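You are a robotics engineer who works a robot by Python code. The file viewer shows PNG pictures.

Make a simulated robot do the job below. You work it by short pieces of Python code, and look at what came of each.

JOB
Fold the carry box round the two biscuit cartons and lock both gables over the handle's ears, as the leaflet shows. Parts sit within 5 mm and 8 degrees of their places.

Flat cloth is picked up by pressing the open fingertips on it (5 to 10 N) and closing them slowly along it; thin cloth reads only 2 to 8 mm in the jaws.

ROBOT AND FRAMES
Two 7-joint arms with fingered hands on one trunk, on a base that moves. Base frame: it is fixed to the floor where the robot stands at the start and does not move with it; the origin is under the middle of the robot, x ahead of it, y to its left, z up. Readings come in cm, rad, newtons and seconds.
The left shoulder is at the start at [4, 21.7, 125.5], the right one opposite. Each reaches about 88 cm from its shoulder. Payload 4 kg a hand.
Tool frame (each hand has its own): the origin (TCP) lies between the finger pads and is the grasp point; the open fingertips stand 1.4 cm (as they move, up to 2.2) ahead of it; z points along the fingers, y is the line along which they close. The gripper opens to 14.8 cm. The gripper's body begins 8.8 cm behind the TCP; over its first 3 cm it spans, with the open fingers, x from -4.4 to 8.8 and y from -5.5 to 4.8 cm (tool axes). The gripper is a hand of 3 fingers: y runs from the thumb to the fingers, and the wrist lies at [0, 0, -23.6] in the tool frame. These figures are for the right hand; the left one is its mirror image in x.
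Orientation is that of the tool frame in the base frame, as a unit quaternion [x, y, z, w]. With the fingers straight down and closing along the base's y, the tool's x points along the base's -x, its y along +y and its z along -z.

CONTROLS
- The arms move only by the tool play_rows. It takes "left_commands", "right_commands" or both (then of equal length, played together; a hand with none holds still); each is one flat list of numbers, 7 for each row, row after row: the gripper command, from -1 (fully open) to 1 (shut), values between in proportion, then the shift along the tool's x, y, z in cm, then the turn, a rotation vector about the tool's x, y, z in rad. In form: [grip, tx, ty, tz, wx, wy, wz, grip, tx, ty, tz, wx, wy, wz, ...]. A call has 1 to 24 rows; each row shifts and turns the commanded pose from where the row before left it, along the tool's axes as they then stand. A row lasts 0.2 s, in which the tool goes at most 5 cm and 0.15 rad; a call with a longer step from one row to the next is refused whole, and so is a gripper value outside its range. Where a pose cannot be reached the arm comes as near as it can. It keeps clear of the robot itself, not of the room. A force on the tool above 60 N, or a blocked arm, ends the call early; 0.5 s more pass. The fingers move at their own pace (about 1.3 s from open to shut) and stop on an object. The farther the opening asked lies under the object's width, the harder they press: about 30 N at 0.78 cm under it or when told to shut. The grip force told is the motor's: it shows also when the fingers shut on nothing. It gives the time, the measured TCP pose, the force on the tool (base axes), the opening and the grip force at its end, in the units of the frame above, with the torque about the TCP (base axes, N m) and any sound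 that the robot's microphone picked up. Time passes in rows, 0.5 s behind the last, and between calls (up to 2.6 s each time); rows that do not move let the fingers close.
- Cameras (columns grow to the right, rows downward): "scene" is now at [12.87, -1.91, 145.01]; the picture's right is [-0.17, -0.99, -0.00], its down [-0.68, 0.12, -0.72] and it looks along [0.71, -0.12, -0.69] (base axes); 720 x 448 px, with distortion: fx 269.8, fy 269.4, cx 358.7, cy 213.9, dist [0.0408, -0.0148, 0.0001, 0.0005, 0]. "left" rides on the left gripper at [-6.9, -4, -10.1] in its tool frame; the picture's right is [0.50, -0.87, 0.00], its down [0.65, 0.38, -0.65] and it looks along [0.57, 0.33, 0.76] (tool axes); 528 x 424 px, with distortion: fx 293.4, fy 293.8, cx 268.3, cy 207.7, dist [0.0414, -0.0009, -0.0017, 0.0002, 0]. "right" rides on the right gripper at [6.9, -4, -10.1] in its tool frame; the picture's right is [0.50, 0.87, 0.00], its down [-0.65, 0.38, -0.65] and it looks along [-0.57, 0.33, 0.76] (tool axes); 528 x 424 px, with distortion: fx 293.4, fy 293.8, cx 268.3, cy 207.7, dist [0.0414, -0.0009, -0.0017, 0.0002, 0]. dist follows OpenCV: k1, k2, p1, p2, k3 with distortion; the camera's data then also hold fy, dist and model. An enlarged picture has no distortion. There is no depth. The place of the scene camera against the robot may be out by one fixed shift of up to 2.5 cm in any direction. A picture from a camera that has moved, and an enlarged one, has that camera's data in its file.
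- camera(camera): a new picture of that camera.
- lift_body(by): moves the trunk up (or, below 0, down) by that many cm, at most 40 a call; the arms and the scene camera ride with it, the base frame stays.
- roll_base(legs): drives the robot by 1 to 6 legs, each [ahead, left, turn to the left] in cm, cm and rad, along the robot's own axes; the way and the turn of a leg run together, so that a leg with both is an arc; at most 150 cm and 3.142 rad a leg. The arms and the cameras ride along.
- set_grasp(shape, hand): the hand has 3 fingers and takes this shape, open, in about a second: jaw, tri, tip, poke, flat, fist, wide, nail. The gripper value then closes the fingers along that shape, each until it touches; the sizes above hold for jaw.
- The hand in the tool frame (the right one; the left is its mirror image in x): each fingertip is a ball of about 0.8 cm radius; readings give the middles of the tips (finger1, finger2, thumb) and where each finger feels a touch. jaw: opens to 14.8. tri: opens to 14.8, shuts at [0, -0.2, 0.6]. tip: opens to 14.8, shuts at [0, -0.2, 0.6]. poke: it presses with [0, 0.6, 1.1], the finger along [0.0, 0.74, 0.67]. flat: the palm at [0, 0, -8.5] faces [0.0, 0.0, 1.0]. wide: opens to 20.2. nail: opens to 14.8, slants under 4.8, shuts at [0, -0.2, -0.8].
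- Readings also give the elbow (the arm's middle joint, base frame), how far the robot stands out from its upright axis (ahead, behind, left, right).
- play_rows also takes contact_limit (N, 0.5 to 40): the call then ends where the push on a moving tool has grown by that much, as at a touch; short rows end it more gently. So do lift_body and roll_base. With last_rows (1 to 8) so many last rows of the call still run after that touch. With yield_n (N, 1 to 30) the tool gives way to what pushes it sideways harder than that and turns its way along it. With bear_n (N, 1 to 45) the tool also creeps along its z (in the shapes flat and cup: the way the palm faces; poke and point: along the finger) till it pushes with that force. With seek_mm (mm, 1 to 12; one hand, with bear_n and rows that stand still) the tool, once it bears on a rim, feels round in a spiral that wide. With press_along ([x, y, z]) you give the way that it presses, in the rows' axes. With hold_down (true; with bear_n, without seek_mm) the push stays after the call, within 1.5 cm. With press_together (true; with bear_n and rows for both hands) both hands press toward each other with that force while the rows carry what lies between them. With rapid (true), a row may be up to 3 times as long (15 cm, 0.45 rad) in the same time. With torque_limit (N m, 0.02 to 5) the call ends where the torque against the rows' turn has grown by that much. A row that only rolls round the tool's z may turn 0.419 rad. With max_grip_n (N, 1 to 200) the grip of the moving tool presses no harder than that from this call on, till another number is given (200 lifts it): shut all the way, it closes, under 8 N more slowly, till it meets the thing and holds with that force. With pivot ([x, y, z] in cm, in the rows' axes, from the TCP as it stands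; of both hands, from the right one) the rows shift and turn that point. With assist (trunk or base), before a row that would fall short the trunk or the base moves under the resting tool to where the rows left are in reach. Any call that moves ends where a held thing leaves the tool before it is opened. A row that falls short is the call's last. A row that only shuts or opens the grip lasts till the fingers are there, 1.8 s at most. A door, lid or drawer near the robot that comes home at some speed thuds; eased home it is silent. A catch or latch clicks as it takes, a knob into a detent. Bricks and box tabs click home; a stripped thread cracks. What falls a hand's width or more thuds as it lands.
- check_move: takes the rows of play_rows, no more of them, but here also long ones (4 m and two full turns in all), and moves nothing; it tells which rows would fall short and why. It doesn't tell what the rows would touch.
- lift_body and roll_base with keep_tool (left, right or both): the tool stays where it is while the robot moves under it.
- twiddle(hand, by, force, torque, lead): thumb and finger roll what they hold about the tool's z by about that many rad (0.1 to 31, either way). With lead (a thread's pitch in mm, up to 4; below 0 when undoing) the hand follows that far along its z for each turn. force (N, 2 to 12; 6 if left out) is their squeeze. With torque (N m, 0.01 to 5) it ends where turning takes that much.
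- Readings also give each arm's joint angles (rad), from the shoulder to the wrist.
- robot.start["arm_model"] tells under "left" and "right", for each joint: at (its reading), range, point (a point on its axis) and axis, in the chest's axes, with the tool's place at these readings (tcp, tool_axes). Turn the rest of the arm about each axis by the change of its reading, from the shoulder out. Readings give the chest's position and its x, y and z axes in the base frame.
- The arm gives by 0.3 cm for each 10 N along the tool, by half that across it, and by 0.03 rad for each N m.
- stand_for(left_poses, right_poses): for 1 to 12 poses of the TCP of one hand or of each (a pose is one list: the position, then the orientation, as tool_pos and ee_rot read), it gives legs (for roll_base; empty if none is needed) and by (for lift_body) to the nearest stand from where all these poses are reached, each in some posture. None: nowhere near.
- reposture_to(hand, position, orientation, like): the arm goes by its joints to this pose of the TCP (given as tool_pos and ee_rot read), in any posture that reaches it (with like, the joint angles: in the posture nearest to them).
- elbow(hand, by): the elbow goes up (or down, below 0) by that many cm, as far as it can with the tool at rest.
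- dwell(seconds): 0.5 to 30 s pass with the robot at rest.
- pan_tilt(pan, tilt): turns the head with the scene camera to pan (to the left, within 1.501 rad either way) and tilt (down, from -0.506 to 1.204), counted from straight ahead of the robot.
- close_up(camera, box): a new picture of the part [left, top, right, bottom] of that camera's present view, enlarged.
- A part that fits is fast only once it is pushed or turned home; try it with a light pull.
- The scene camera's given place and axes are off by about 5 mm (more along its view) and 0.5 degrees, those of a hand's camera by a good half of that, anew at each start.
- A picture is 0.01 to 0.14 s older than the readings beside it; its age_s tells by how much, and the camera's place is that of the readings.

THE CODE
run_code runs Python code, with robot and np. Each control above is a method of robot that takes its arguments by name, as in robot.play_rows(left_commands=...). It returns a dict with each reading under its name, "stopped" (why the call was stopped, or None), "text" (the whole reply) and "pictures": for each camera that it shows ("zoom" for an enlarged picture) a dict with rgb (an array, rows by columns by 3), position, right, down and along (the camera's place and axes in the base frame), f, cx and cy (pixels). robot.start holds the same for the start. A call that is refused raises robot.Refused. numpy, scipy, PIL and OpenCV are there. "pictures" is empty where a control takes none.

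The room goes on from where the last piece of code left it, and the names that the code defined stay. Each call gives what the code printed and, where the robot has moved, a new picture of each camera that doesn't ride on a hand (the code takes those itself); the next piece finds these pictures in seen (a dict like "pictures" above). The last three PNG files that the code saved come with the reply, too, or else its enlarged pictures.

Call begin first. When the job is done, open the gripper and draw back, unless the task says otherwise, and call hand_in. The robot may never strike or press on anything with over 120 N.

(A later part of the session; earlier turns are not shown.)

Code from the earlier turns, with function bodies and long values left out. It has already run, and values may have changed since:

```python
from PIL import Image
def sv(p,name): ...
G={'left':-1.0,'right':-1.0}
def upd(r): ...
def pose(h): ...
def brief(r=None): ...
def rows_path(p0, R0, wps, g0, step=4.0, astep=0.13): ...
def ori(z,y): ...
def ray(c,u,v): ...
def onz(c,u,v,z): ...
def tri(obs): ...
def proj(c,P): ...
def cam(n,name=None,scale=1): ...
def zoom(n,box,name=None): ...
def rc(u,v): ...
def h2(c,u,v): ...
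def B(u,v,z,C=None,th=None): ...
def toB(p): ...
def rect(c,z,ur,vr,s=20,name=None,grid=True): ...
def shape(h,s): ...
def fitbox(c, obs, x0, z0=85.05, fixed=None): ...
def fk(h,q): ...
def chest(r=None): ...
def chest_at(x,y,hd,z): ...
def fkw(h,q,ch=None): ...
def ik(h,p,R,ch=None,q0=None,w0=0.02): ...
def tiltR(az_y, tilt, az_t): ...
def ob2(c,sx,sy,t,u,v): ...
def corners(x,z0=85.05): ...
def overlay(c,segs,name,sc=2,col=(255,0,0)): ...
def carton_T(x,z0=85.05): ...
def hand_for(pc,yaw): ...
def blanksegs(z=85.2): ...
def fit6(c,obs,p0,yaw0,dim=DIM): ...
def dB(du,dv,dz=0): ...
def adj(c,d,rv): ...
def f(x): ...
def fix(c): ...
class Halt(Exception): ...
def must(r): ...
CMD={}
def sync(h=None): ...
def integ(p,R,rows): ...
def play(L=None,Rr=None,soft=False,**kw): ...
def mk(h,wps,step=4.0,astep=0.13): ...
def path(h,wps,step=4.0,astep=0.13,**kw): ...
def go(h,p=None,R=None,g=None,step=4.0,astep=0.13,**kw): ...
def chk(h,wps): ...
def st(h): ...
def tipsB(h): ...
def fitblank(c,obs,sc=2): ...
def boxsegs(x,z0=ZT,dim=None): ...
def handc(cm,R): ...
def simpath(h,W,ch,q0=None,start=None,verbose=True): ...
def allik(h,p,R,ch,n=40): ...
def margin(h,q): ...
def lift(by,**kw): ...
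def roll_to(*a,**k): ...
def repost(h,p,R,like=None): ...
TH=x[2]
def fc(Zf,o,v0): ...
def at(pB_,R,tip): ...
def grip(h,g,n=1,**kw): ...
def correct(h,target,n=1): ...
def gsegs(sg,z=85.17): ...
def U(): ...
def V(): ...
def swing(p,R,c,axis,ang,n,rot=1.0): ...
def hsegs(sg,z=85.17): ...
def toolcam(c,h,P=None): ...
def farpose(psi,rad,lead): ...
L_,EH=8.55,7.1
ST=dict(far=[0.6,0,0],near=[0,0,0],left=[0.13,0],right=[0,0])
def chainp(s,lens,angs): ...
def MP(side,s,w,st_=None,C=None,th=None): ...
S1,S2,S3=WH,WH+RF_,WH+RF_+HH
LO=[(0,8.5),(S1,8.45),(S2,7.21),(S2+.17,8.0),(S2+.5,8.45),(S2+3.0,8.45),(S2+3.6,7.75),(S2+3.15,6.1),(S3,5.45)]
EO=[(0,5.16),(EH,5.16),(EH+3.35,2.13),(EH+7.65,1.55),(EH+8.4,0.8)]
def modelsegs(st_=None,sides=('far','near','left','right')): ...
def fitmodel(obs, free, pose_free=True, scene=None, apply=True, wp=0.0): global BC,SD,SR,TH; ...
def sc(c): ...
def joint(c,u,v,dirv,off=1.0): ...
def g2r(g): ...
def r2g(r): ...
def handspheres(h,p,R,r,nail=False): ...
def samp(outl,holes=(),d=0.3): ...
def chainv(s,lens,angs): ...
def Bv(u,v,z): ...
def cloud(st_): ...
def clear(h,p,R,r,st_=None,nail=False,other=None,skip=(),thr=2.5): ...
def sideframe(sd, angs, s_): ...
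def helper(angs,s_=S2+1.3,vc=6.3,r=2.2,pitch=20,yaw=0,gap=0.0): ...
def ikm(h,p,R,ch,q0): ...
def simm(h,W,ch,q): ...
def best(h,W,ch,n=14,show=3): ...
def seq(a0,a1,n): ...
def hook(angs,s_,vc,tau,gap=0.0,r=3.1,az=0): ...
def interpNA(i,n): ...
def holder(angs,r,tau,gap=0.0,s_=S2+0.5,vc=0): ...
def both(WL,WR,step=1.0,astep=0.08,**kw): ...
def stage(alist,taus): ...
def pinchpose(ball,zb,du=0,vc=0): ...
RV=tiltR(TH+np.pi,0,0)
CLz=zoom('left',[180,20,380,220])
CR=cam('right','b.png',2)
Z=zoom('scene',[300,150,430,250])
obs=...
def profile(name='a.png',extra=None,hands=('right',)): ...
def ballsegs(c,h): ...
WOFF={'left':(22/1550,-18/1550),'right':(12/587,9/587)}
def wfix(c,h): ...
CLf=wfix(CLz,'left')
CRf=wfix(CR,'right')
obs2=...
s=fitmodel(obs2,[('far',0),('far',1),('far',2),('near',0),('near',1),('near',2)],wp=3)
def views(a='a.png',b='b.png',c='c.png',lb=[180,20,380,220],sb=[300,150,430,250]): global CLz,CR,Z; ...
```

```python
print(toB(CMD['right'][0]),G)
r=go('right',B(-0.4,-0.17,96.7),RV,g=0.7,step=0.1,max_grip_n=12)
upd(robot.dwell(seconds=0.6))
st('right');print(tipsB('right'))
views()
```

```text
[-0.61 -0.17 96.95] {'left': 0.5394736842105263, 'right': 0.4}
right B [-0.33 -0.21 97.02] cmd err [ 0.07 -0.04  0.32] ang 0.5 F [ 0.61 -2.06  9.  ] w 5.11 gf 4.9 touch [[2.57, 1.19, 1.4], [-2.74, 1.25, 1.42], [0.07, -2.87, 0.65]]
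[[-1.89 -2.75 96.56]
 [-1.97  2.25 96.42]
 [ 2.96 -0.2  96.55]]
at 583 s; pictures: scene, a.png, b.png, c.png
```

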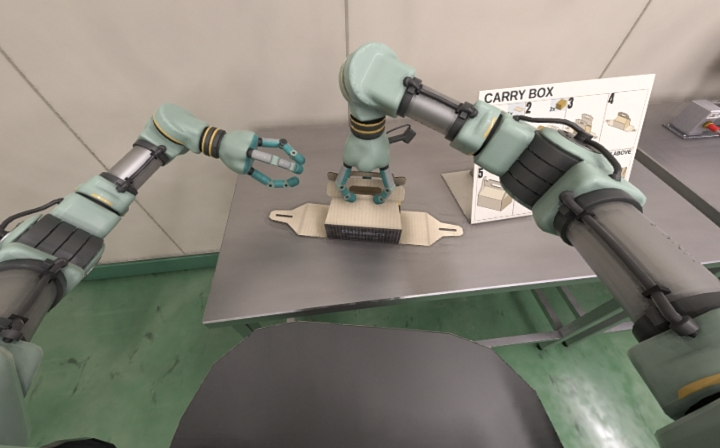

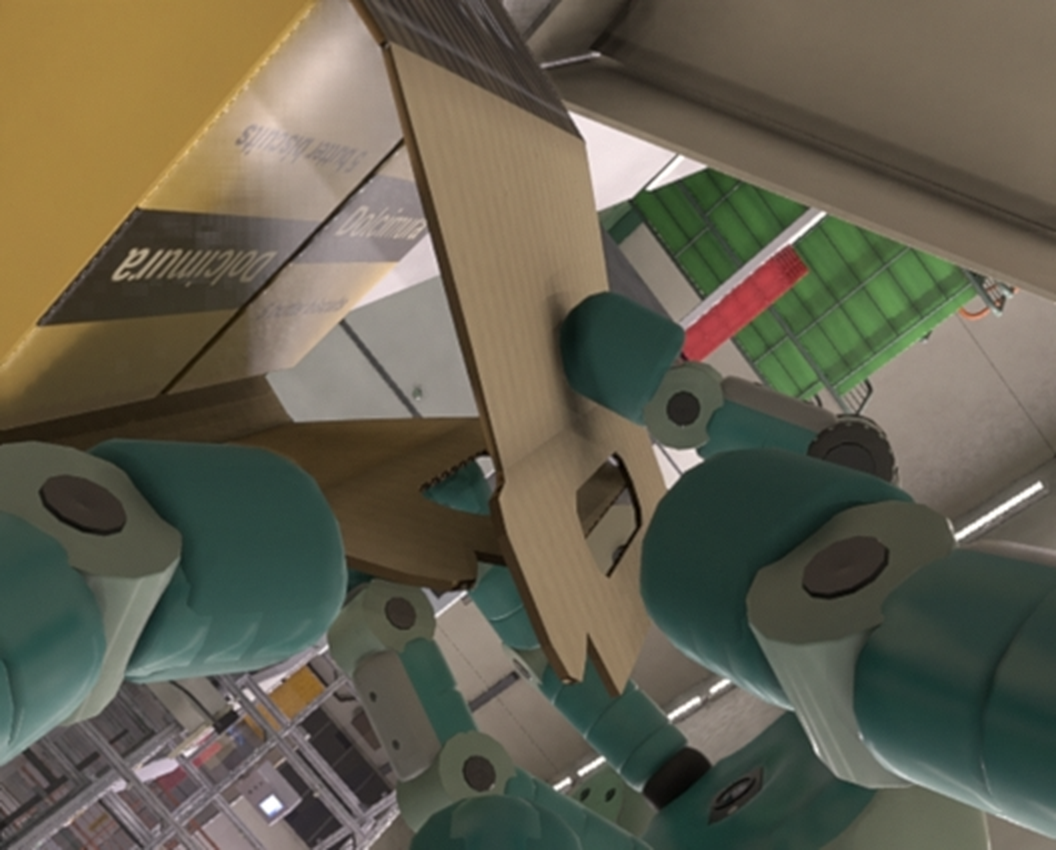

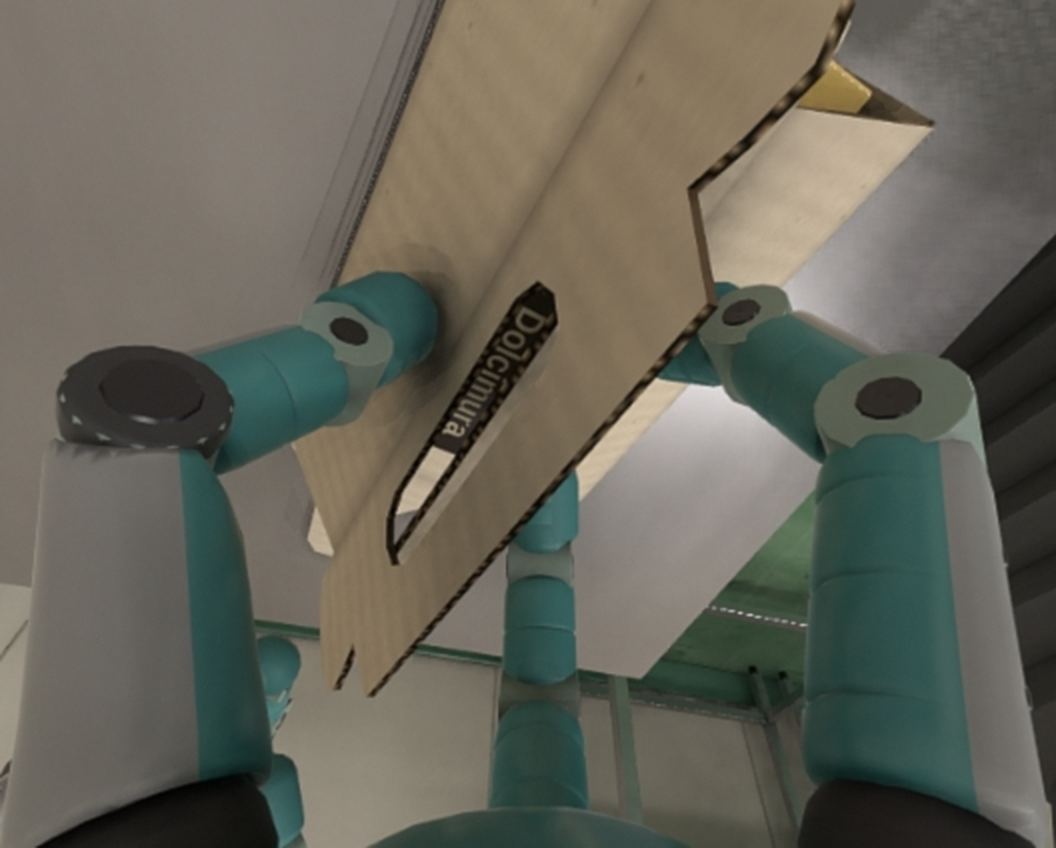

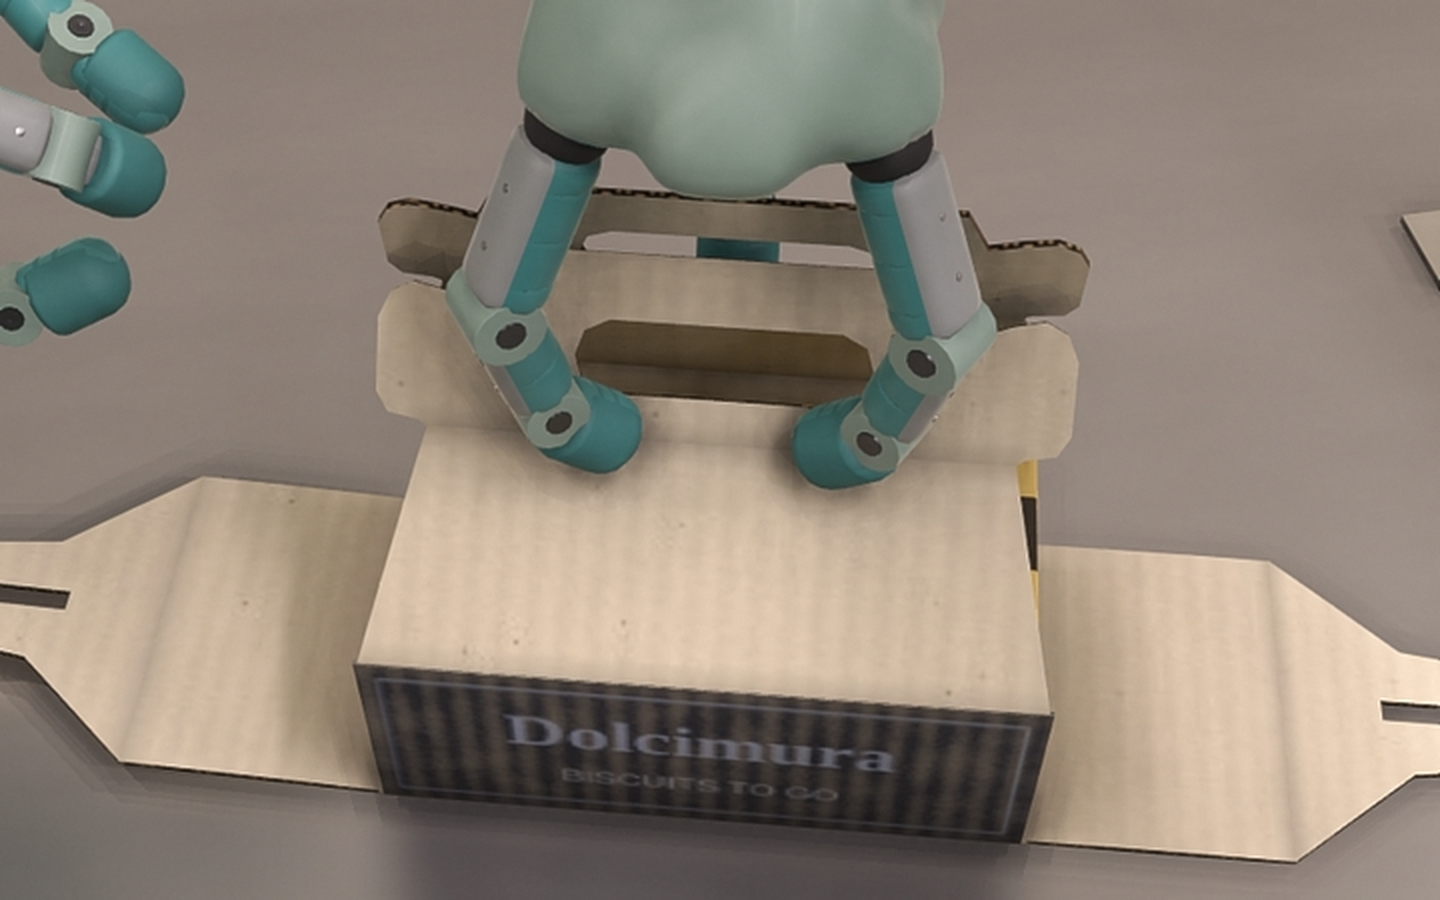

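```python
r=go('right',B(-0.4,-0.17,97.4),RV,g=0.7,step=0.15)
upd(robot.dwell(seconds=0.5))
st('right');print(tipsB('right'))
r=grip('right',1.0,4,max_grip_n=12)
print(r['text'][:900])
st('right');print(tipsB('right'))
views()
```

```text
right B [-0.39 -0.09 97.3 ] cmd err [ 0.01  0.08 -0.1 ] ang 0.2 F [ 0.96 -0.4   1.89] w 4.95 gf 5.1 touch [[2.52, 1.08, 1.39], [-2.74, 1.06, 1.38], [-0.03, -2.92, 0.8]]
[[-1.89 -2.56 96.76]
 [-2.04  2.37 96.71]
 [ 2.93 -0.05 96.74]]
time_s: 585.5
left_tool_pos: [73.23, 0.79, 99.17]
left_ee_rot: [-0.469, 0.684, -0.412, -0.378]
left_wrist_force: [0.4, -0.5, 0.2]
left_mean force: [-0.04, -0.13, 0.03]
left_moment: [0.01, 0.01, 0.02]
left_grip_width: 3.48
left_grip_force: 0.1
left_shape: jaw
left_fingertips: [[-2.28, 1.27, 0.69], [2.07, 1.17, 0.5], [0.01, -2.52, 0.55]]
left_joint angles: [0.916, 0.731, -0.735, 1.243, -1.491, 1.637, -0.471]
left_elbow: [49.28, 31.36, 105.8]
right_tool_pos: [67.4, -13.99, 97.41]
right_ee_rot: [-0.643, 0.766, -0.001, 0.0]
right_wrist_force: [2.3, 0.3, 2.4]
right_mean force: [1.66, -0.55, 2.31]
right_moment: [0.0, -0.05, 0.0]
right_grip_width: 4.7
right_grip_force: 4.4
right_shape: jaw
right_fingertips: [[2.33, 1.53, 0.42], [-2.41, 1.69, 0.44], [-0.02, -3.17, 0.56]]
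right_touch: [[2.41, 1.13, 1.4], [-2.51, 1.1, 1.39], [-0.04, -2.72, 0.82]]
right_joint angles: [1.377, 0.087, -1.253, 1.361, 2.
right B [-0.46 -0.02 97.41] cmd err [-0.06  0.15  0.01] ang 0.2 F [ 1.66 -0.55  2.31] w 4.7 gf 4.4 touch [[2.41, 1.13, 1.4], [-2.51, 1.1, 1.39], [-0.04, -2.72, 0.82]]
[[-1.97 -2.36 96.99]
 [-2.17  2.37 96.96]
 [ 2.71  0.03 96.85]]
at 586 s; pictures: scene, a.png, b.png, c.png
```

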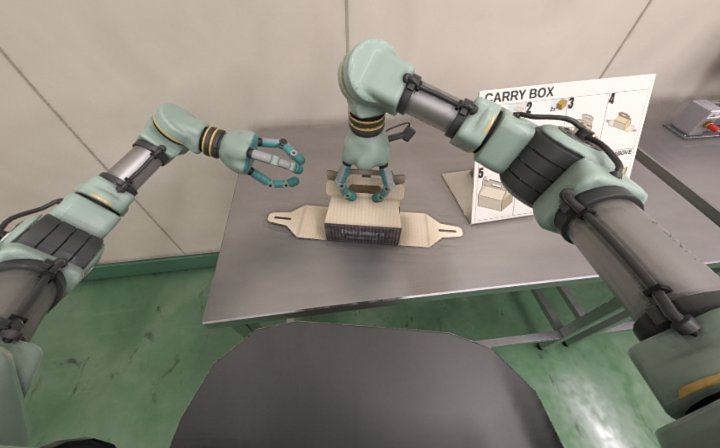

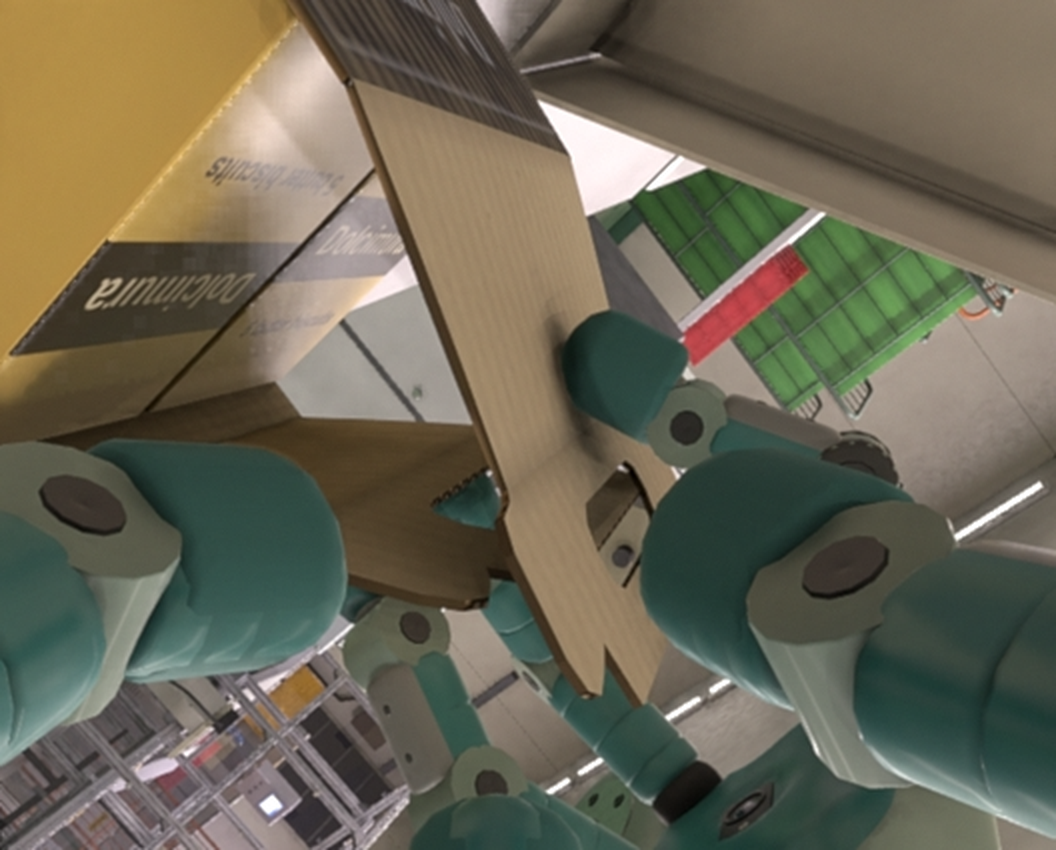

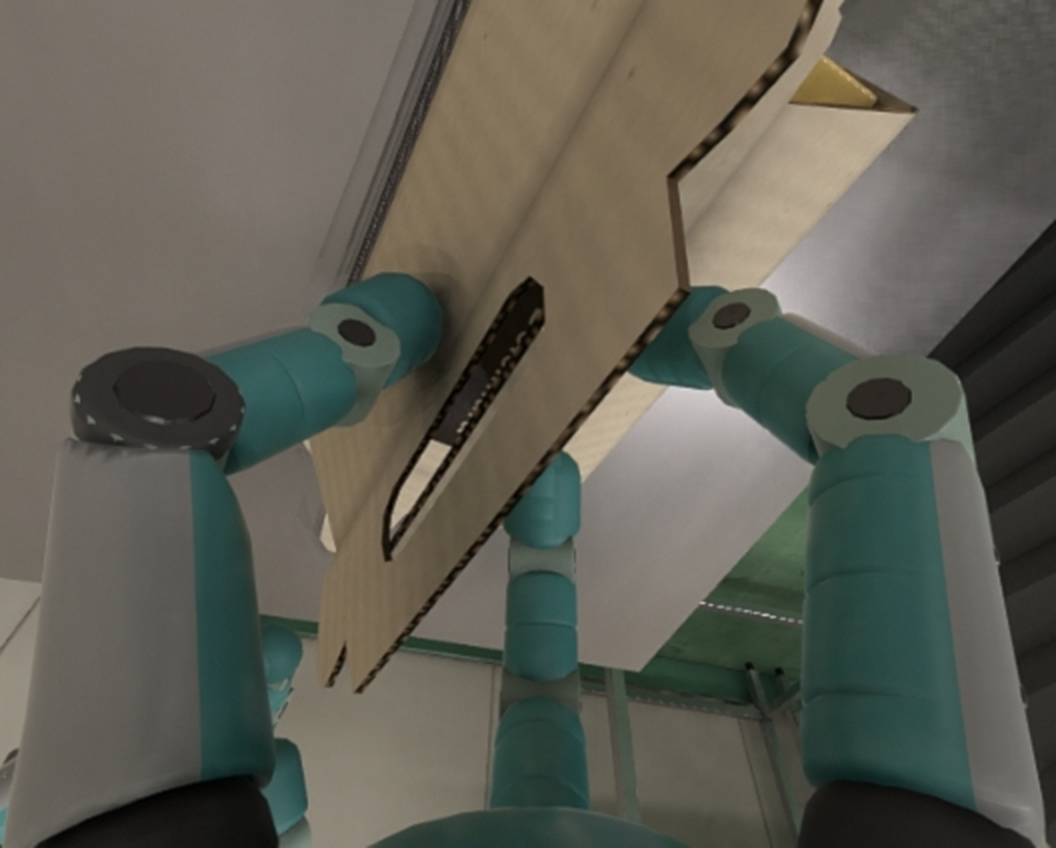

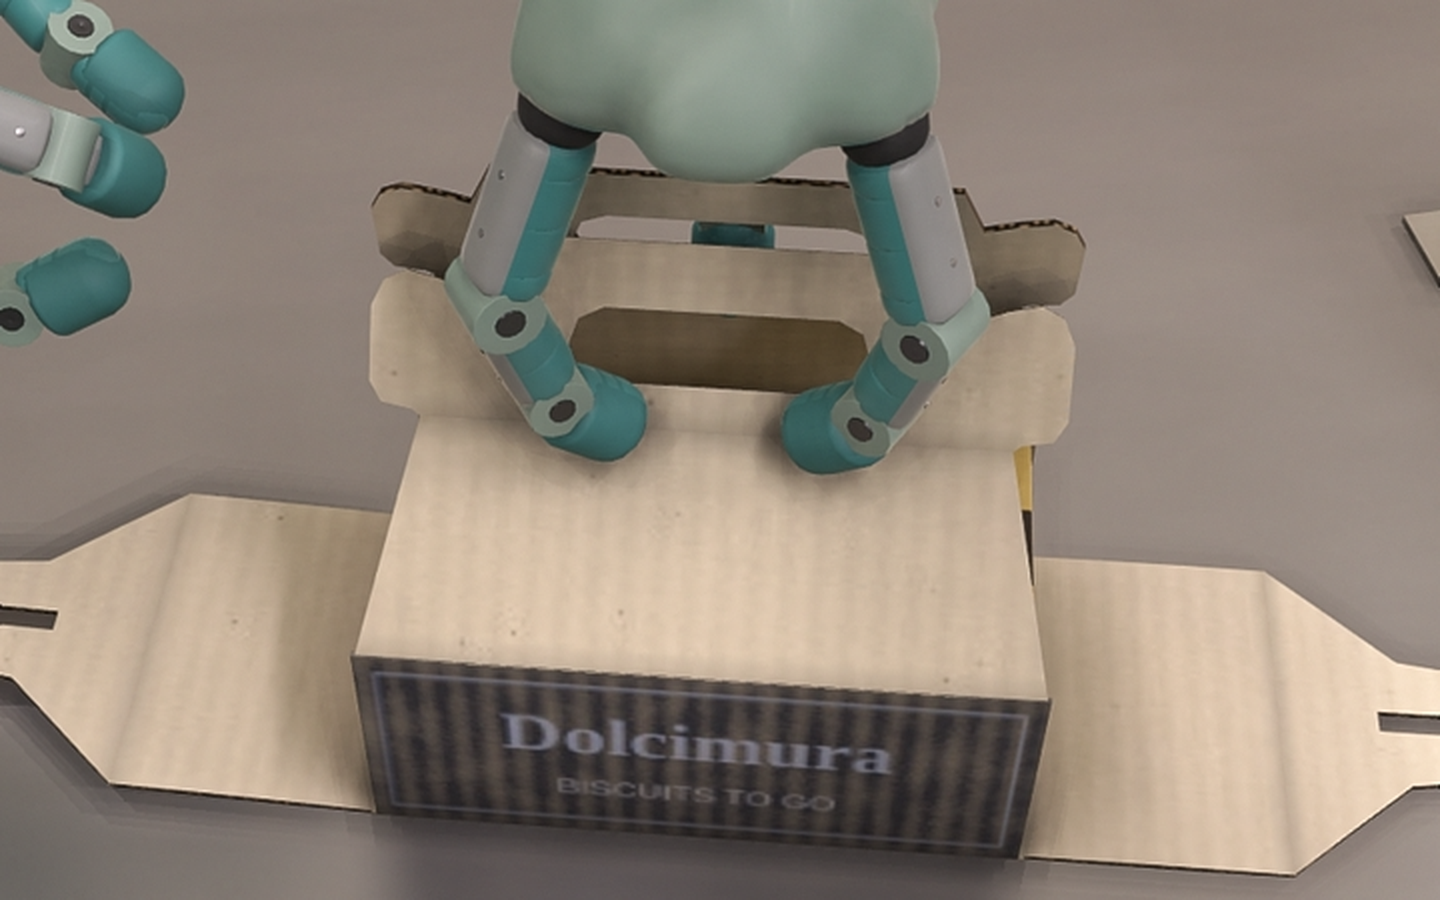

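```python
for i in range(3):
    upd(robot.dwell(seconds=1.0)); st('right')
r=grip('right',1.0,1,max_grip_n=20); st('right')
print([l for l in r['text'].split('\n') if not l.startswith(('left','right','chest','time'))])
p,R=pose('left');print([toB(B(0,0,0)+R.apply(a)) for a in np.eye(3)])
```

```text
right B [-0.47 -0.02 97.41] cmd err [-0.07  0.15  0.01] ang 0.2 F [ 1.64 -0.29  2.38] w 4.7 gf 4.6 touch [[2.47, 1.12, 1.46], [-2.48, 1.14, 1.35], [-0.07, -2.78, 0.83]]
right B [-0.47 -0.02 97.41] cmd err [-0.07  0.15  0.01] ang 0.2 F [ 1.83 -0.41  2.74] w 4.7 gf 5.5 touch [[2.38, 1.14, 1.35], [-2.49, 1.04, 1.39], [0.02, -2.67, 0.8]]
right B [-0.47 -0.03 97.37] cmd err [-0.07  0.14 -0.03] ang 0.3 F [ 1.52 -0.31  2.21] w 3.98 gf 10.2 touch [[1.37, 0.62, 1.04], [-1.47, 0.59, 1.09], [0.02, -2.26, 0.64]]
right B [-0.54  0.1  97.37] cmd err [-0.14  0.27 -0.03] ang 0.3 F [ 0.83 -0.2   1.  ] w 3.41 gf 10.1 touch [[1.08, 0.62, 1.14], [-1.22, 0.55, 1.0], [0.04, -2.02, 0.7]]
['trunk travel left (down, up): [-38.4, 12.1]', 'robot x, y, heading: [14.72, -8.0, -0.161]', 'stands out: [63.8, 27.6, 52.5, 29.0]', 'head pan, tilt: [0.079, 0.848]']
[array([-0.21, -0.37,  0.9 ]), array([-0.98,  0.04, -0.21]), array([ 0.04, -0.93, -0.38])]
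at 590 s; pictures: scene
```

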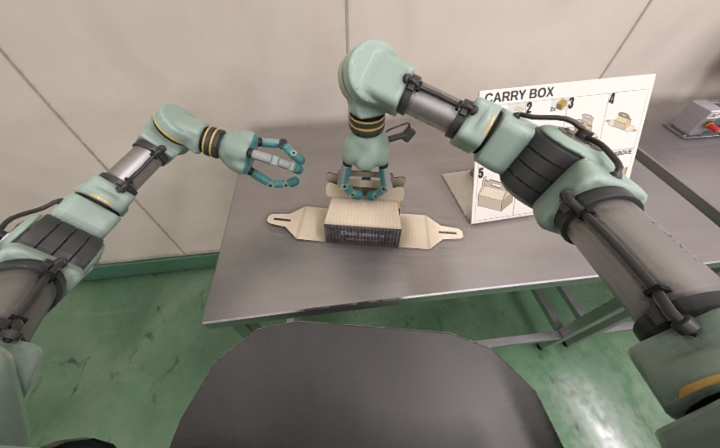

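```python
upd(robot.dwell(seconds=1.0)); st('right');print(tipsB('right'))
views()
```

```text
right B [-0.52  0.08 97.4 ] cmd err [-0.12  0.25  0.  ] ang 0.2 F [ 1.12 -0.39  1.4 ] w 2.6 gf 10.9 touch [[0.89, 0.11, -0.64], [-1.12, 0.65, 1.16], [-0.06, -1.61, 0.76]]
[[-1.05 -0.61 97.34]
 [-1.79  1.23 97.14]
 [ 1.47  0.08 96.8 ]]
at 591 s; pictures: scene, a.png, b.png, c.png
```

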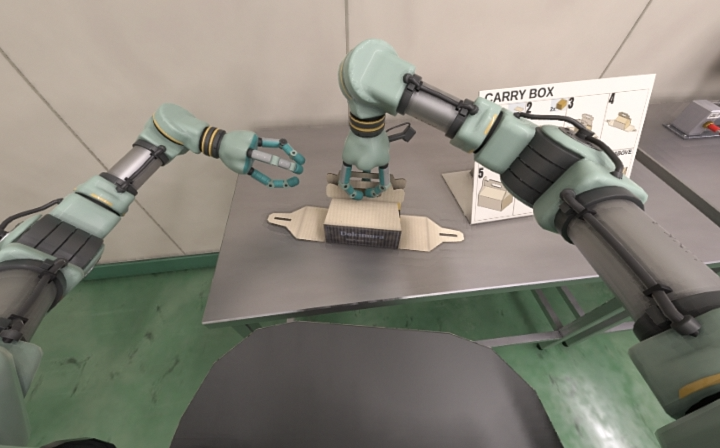

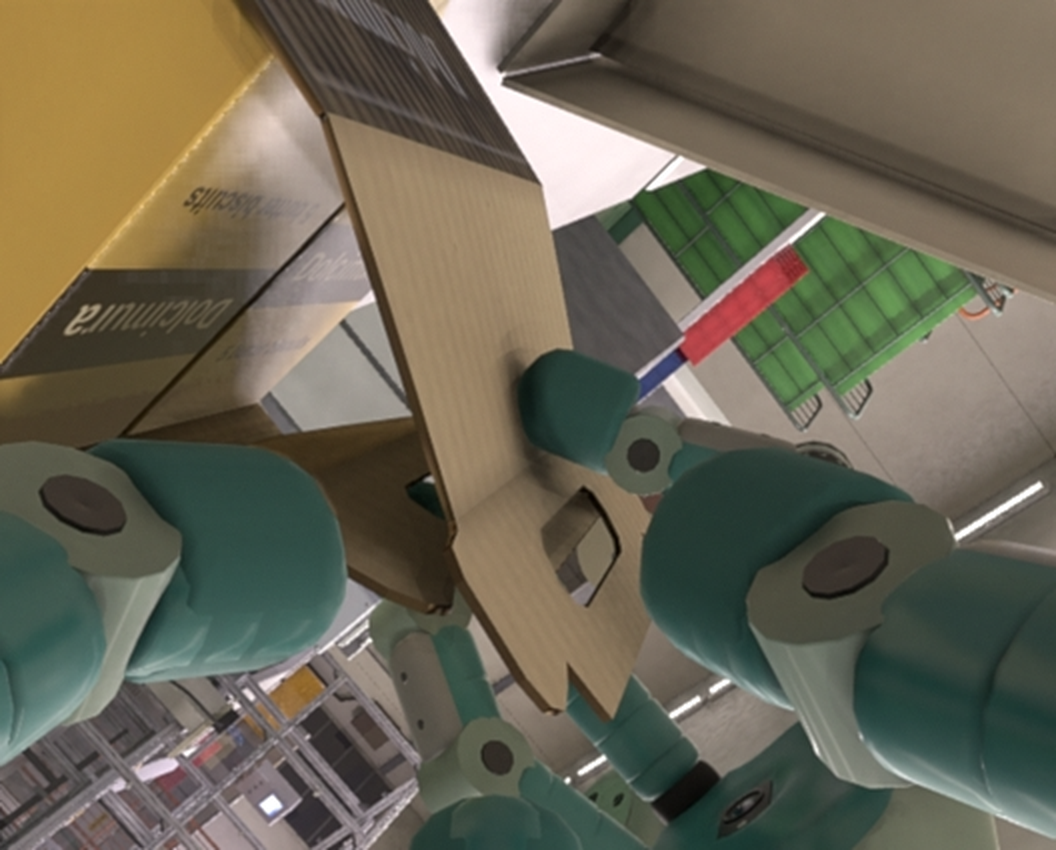

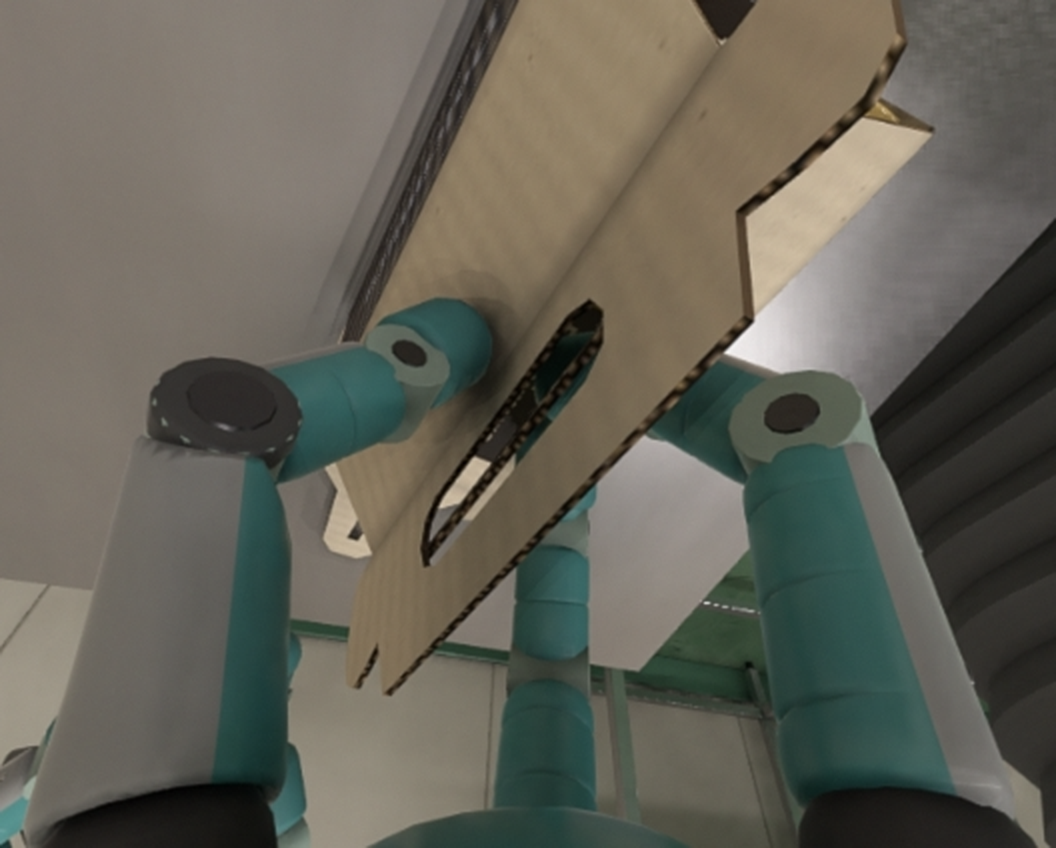

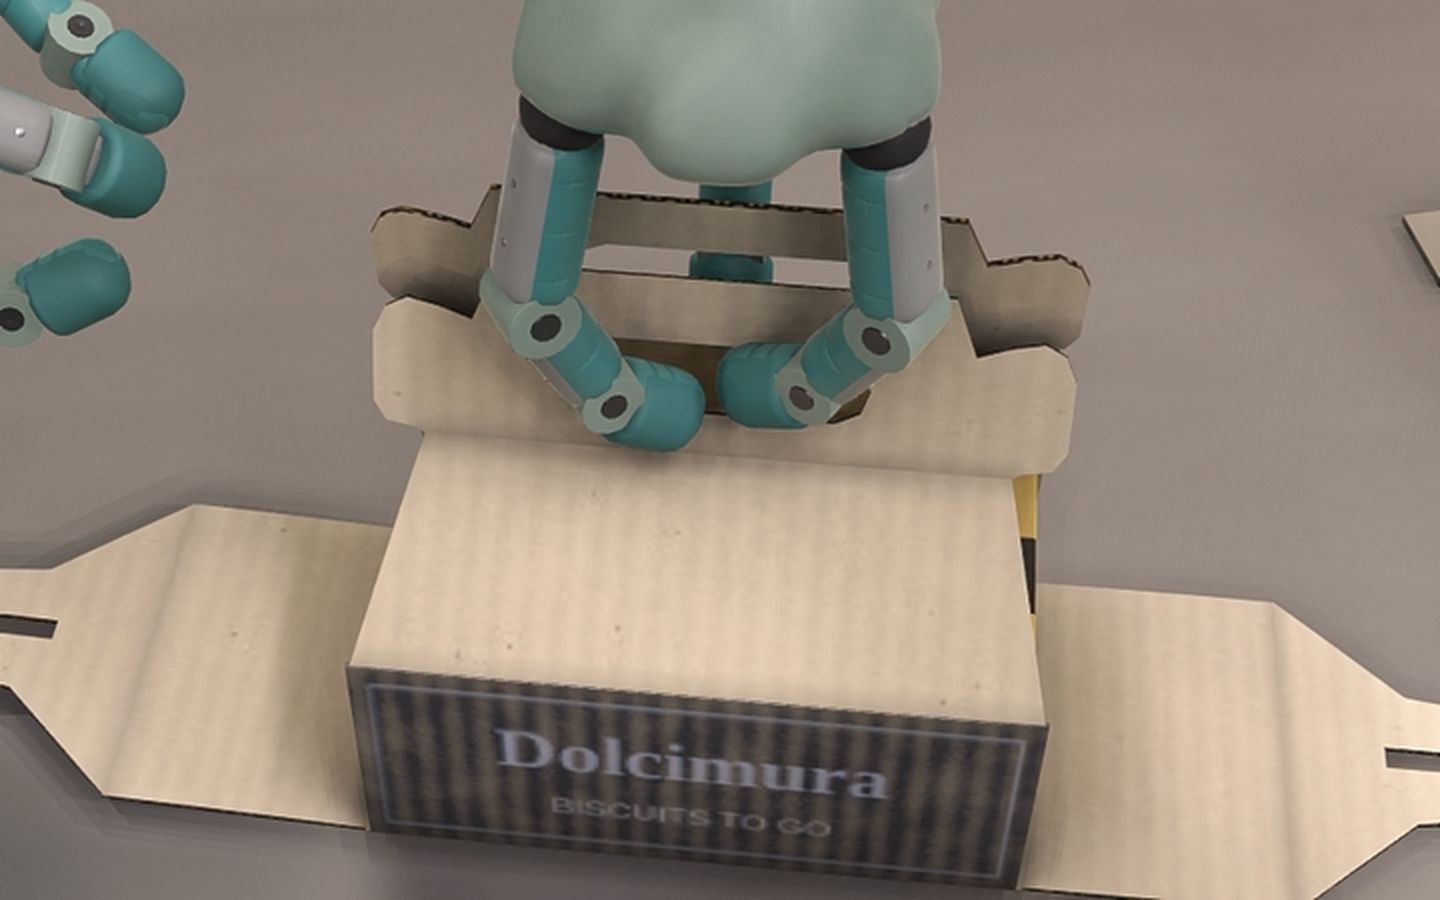

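```python
print(LO,EO)
wt=LO[-1][1] if LO[-1][1]>0 else LO[-2][1]
Zs=sc(Z)
obs=[(Zs,'near',0,8.45,368,829),(Zs,'near',0,-8.45,1020,888),(Zs,'near',S1,8.45,348,664),(Zs,'near',S1,-8.45,1049,724),(Zs,'near',S2,7.2,423,433),(Zs,'near',S2,-7.2,1012,478),
(Zs,'near',S3,-wt,957,298),(Zs,'far',S3,-wt,969,220),(Zs,'far',S3,wt,495,186),(Zs,'left',EH,5.16,194,505),(Zs,'left',EH,-5.16,103,796),(Zs,'right',EH,5.16,1274,603),
(CLz,'far',S1,8.45,326,115),(CLz,'far',S1,-8.45,541,185),(CLz,'far',S2,7.2,457,520),(CLz,'far',S3,wt,608,717),
(CR,'far',S2,-7.2,722,42),(CR,'far',S3,-wt,750,319),(CR,'far',S3,wt,390,694)]
s=fitmodel(obs,[('near',0),('near',1),('near',2),('far',0),('far',1),('far',2),('left',0)])
print(np.round(s.fun[:2*len(obs)].reshape(-1,2),1))
for sd in('near','far'): print(sd,[toB(MP(sd,x,0))[[0,2]] for x in (S1,S2,S3)])
print(tipsB('right'),toB(CMD['right'][0]))
profile('a.png');overlay(fix(Z),modelsegs(),'b.png');overlay(CLz,modelsegs(),'c.png')
```

```text
[(0, 8.5), (6.98, 8.45), (12.97, 7.21), (13.14, 8.0), (13.47, 8.45), (15.97, 8.45), (16.57, 7.75), (16.12, 6.1), (17.490000000000002, 5.45)] [(0, 5.16), (7.1, 5.16), (10.45, 2.13), (14.75, 1.55), (15.5, 0.8)]
dpose [-1.28  0.09] -0.75 TH -11.26 {'far': [94.6, 21.7, -18.0], 'near': [89.9, 62.1, -40.0], 'left': [2.9, 0.0], 'right': [0.0, 0.0]} res 8.0 
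[[ 0.4 -1.1]
 [-5.  -1.3]
 [-2.9 -0.1]
 [-3.5  0.3]
 [-0.5 -1.1]
 [-3.  -0.3]
 [-2.6  0. ]
 [-3.2  1. ]
 [-5.8  0.6]
 [-1.3  1. ]
 [-1.2 -0.6]
 [-2.2  0.7]
 [ 1.1  2.3]
 [ 2.6 -1.5]
 [ 0.5  3.5]
 [ 1.7  3.2]
 [ 3.5 -5.1]
 [ 3.4 -8. ]
 [-1.1  2.2]]
near [array([-5.17, 92.13]), array([ 0.12, 94.94]), array([ 1.82, 99.13])]
far [array([ 4.59, 92.11]), array([ 1.94, 97.48]), array([  1.29, 101.95])]
[[ 0.23 -0.7  97.34]
 [-0.53  1.13 97.14]
 [ 2.75  0.02 96.8 ]] [ 0.88 -0.25 97.4 ]
at 591 s; pictures: a.png, b.png, c.png
```

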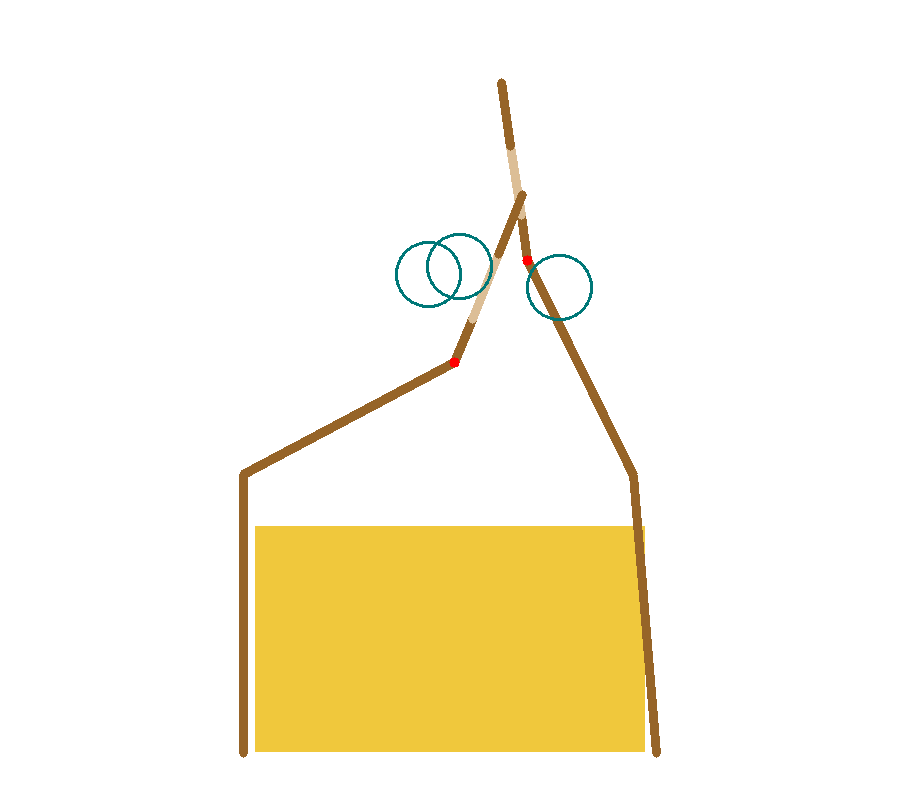

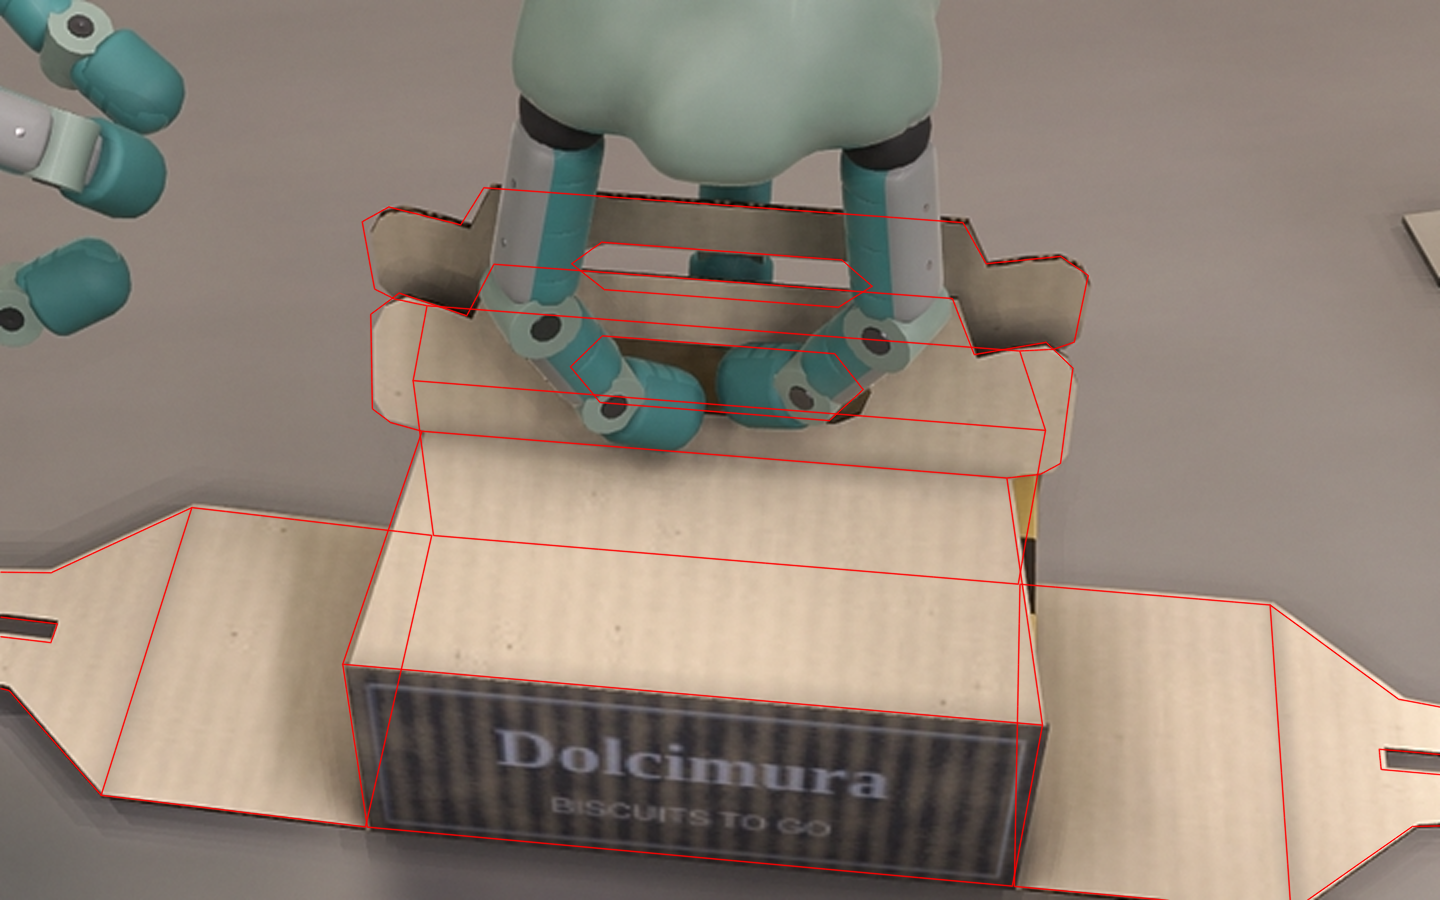

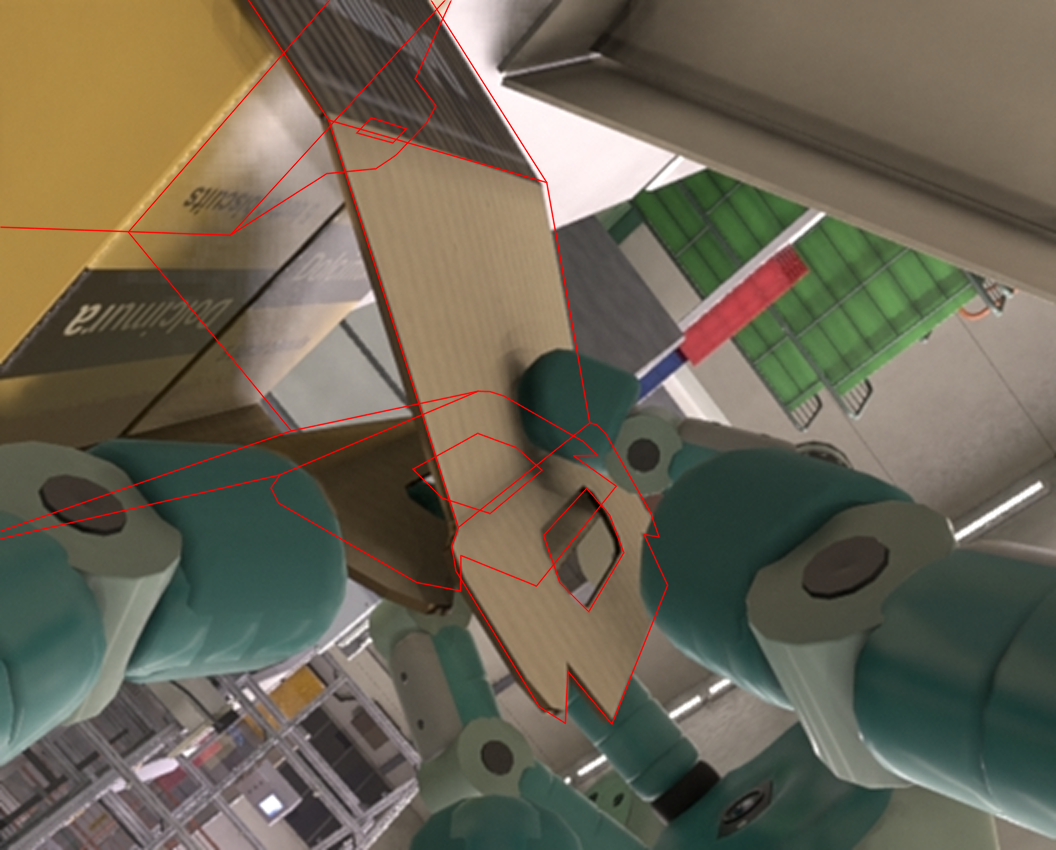

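```python
RV=tiltR(TH+np.pi,0,0)
p0=toB(CMD['right'][0]);W=[]
for k,r_ in enumerate(np.linspace(2.1,5.5,12)):
    f=(k+1)/12
    W.append((B(2.95-r_,0,97.4+1.1*min(1,f*1.5)),RV,r2g(r_)))
print(chk('right',W[-1:]))
r=path('right',W,max_grip_n=7)
upd(robot.dwell(seconds=0.6))
st('right');print(tipsB('right'))
views(lb=[130,0,400,240])
```

```text
every row is in reach
True
right B [-2.53 -0.02 98.43] cmd err [ 0.02 -0.02 -0.07] ang 0.3 F [ 0.3  -0.09 -0.03] w 9.39 gf 0.0 touch [None, None, [0.02, -4.83, 0.81]]
[[-5.34 -4.76 97.91]
 [-5.19  4.72 97.88]
 [ 2.97 -0.01 97.76]]
at 594 s; pictures: scene, a.png, b.png, c.png
```

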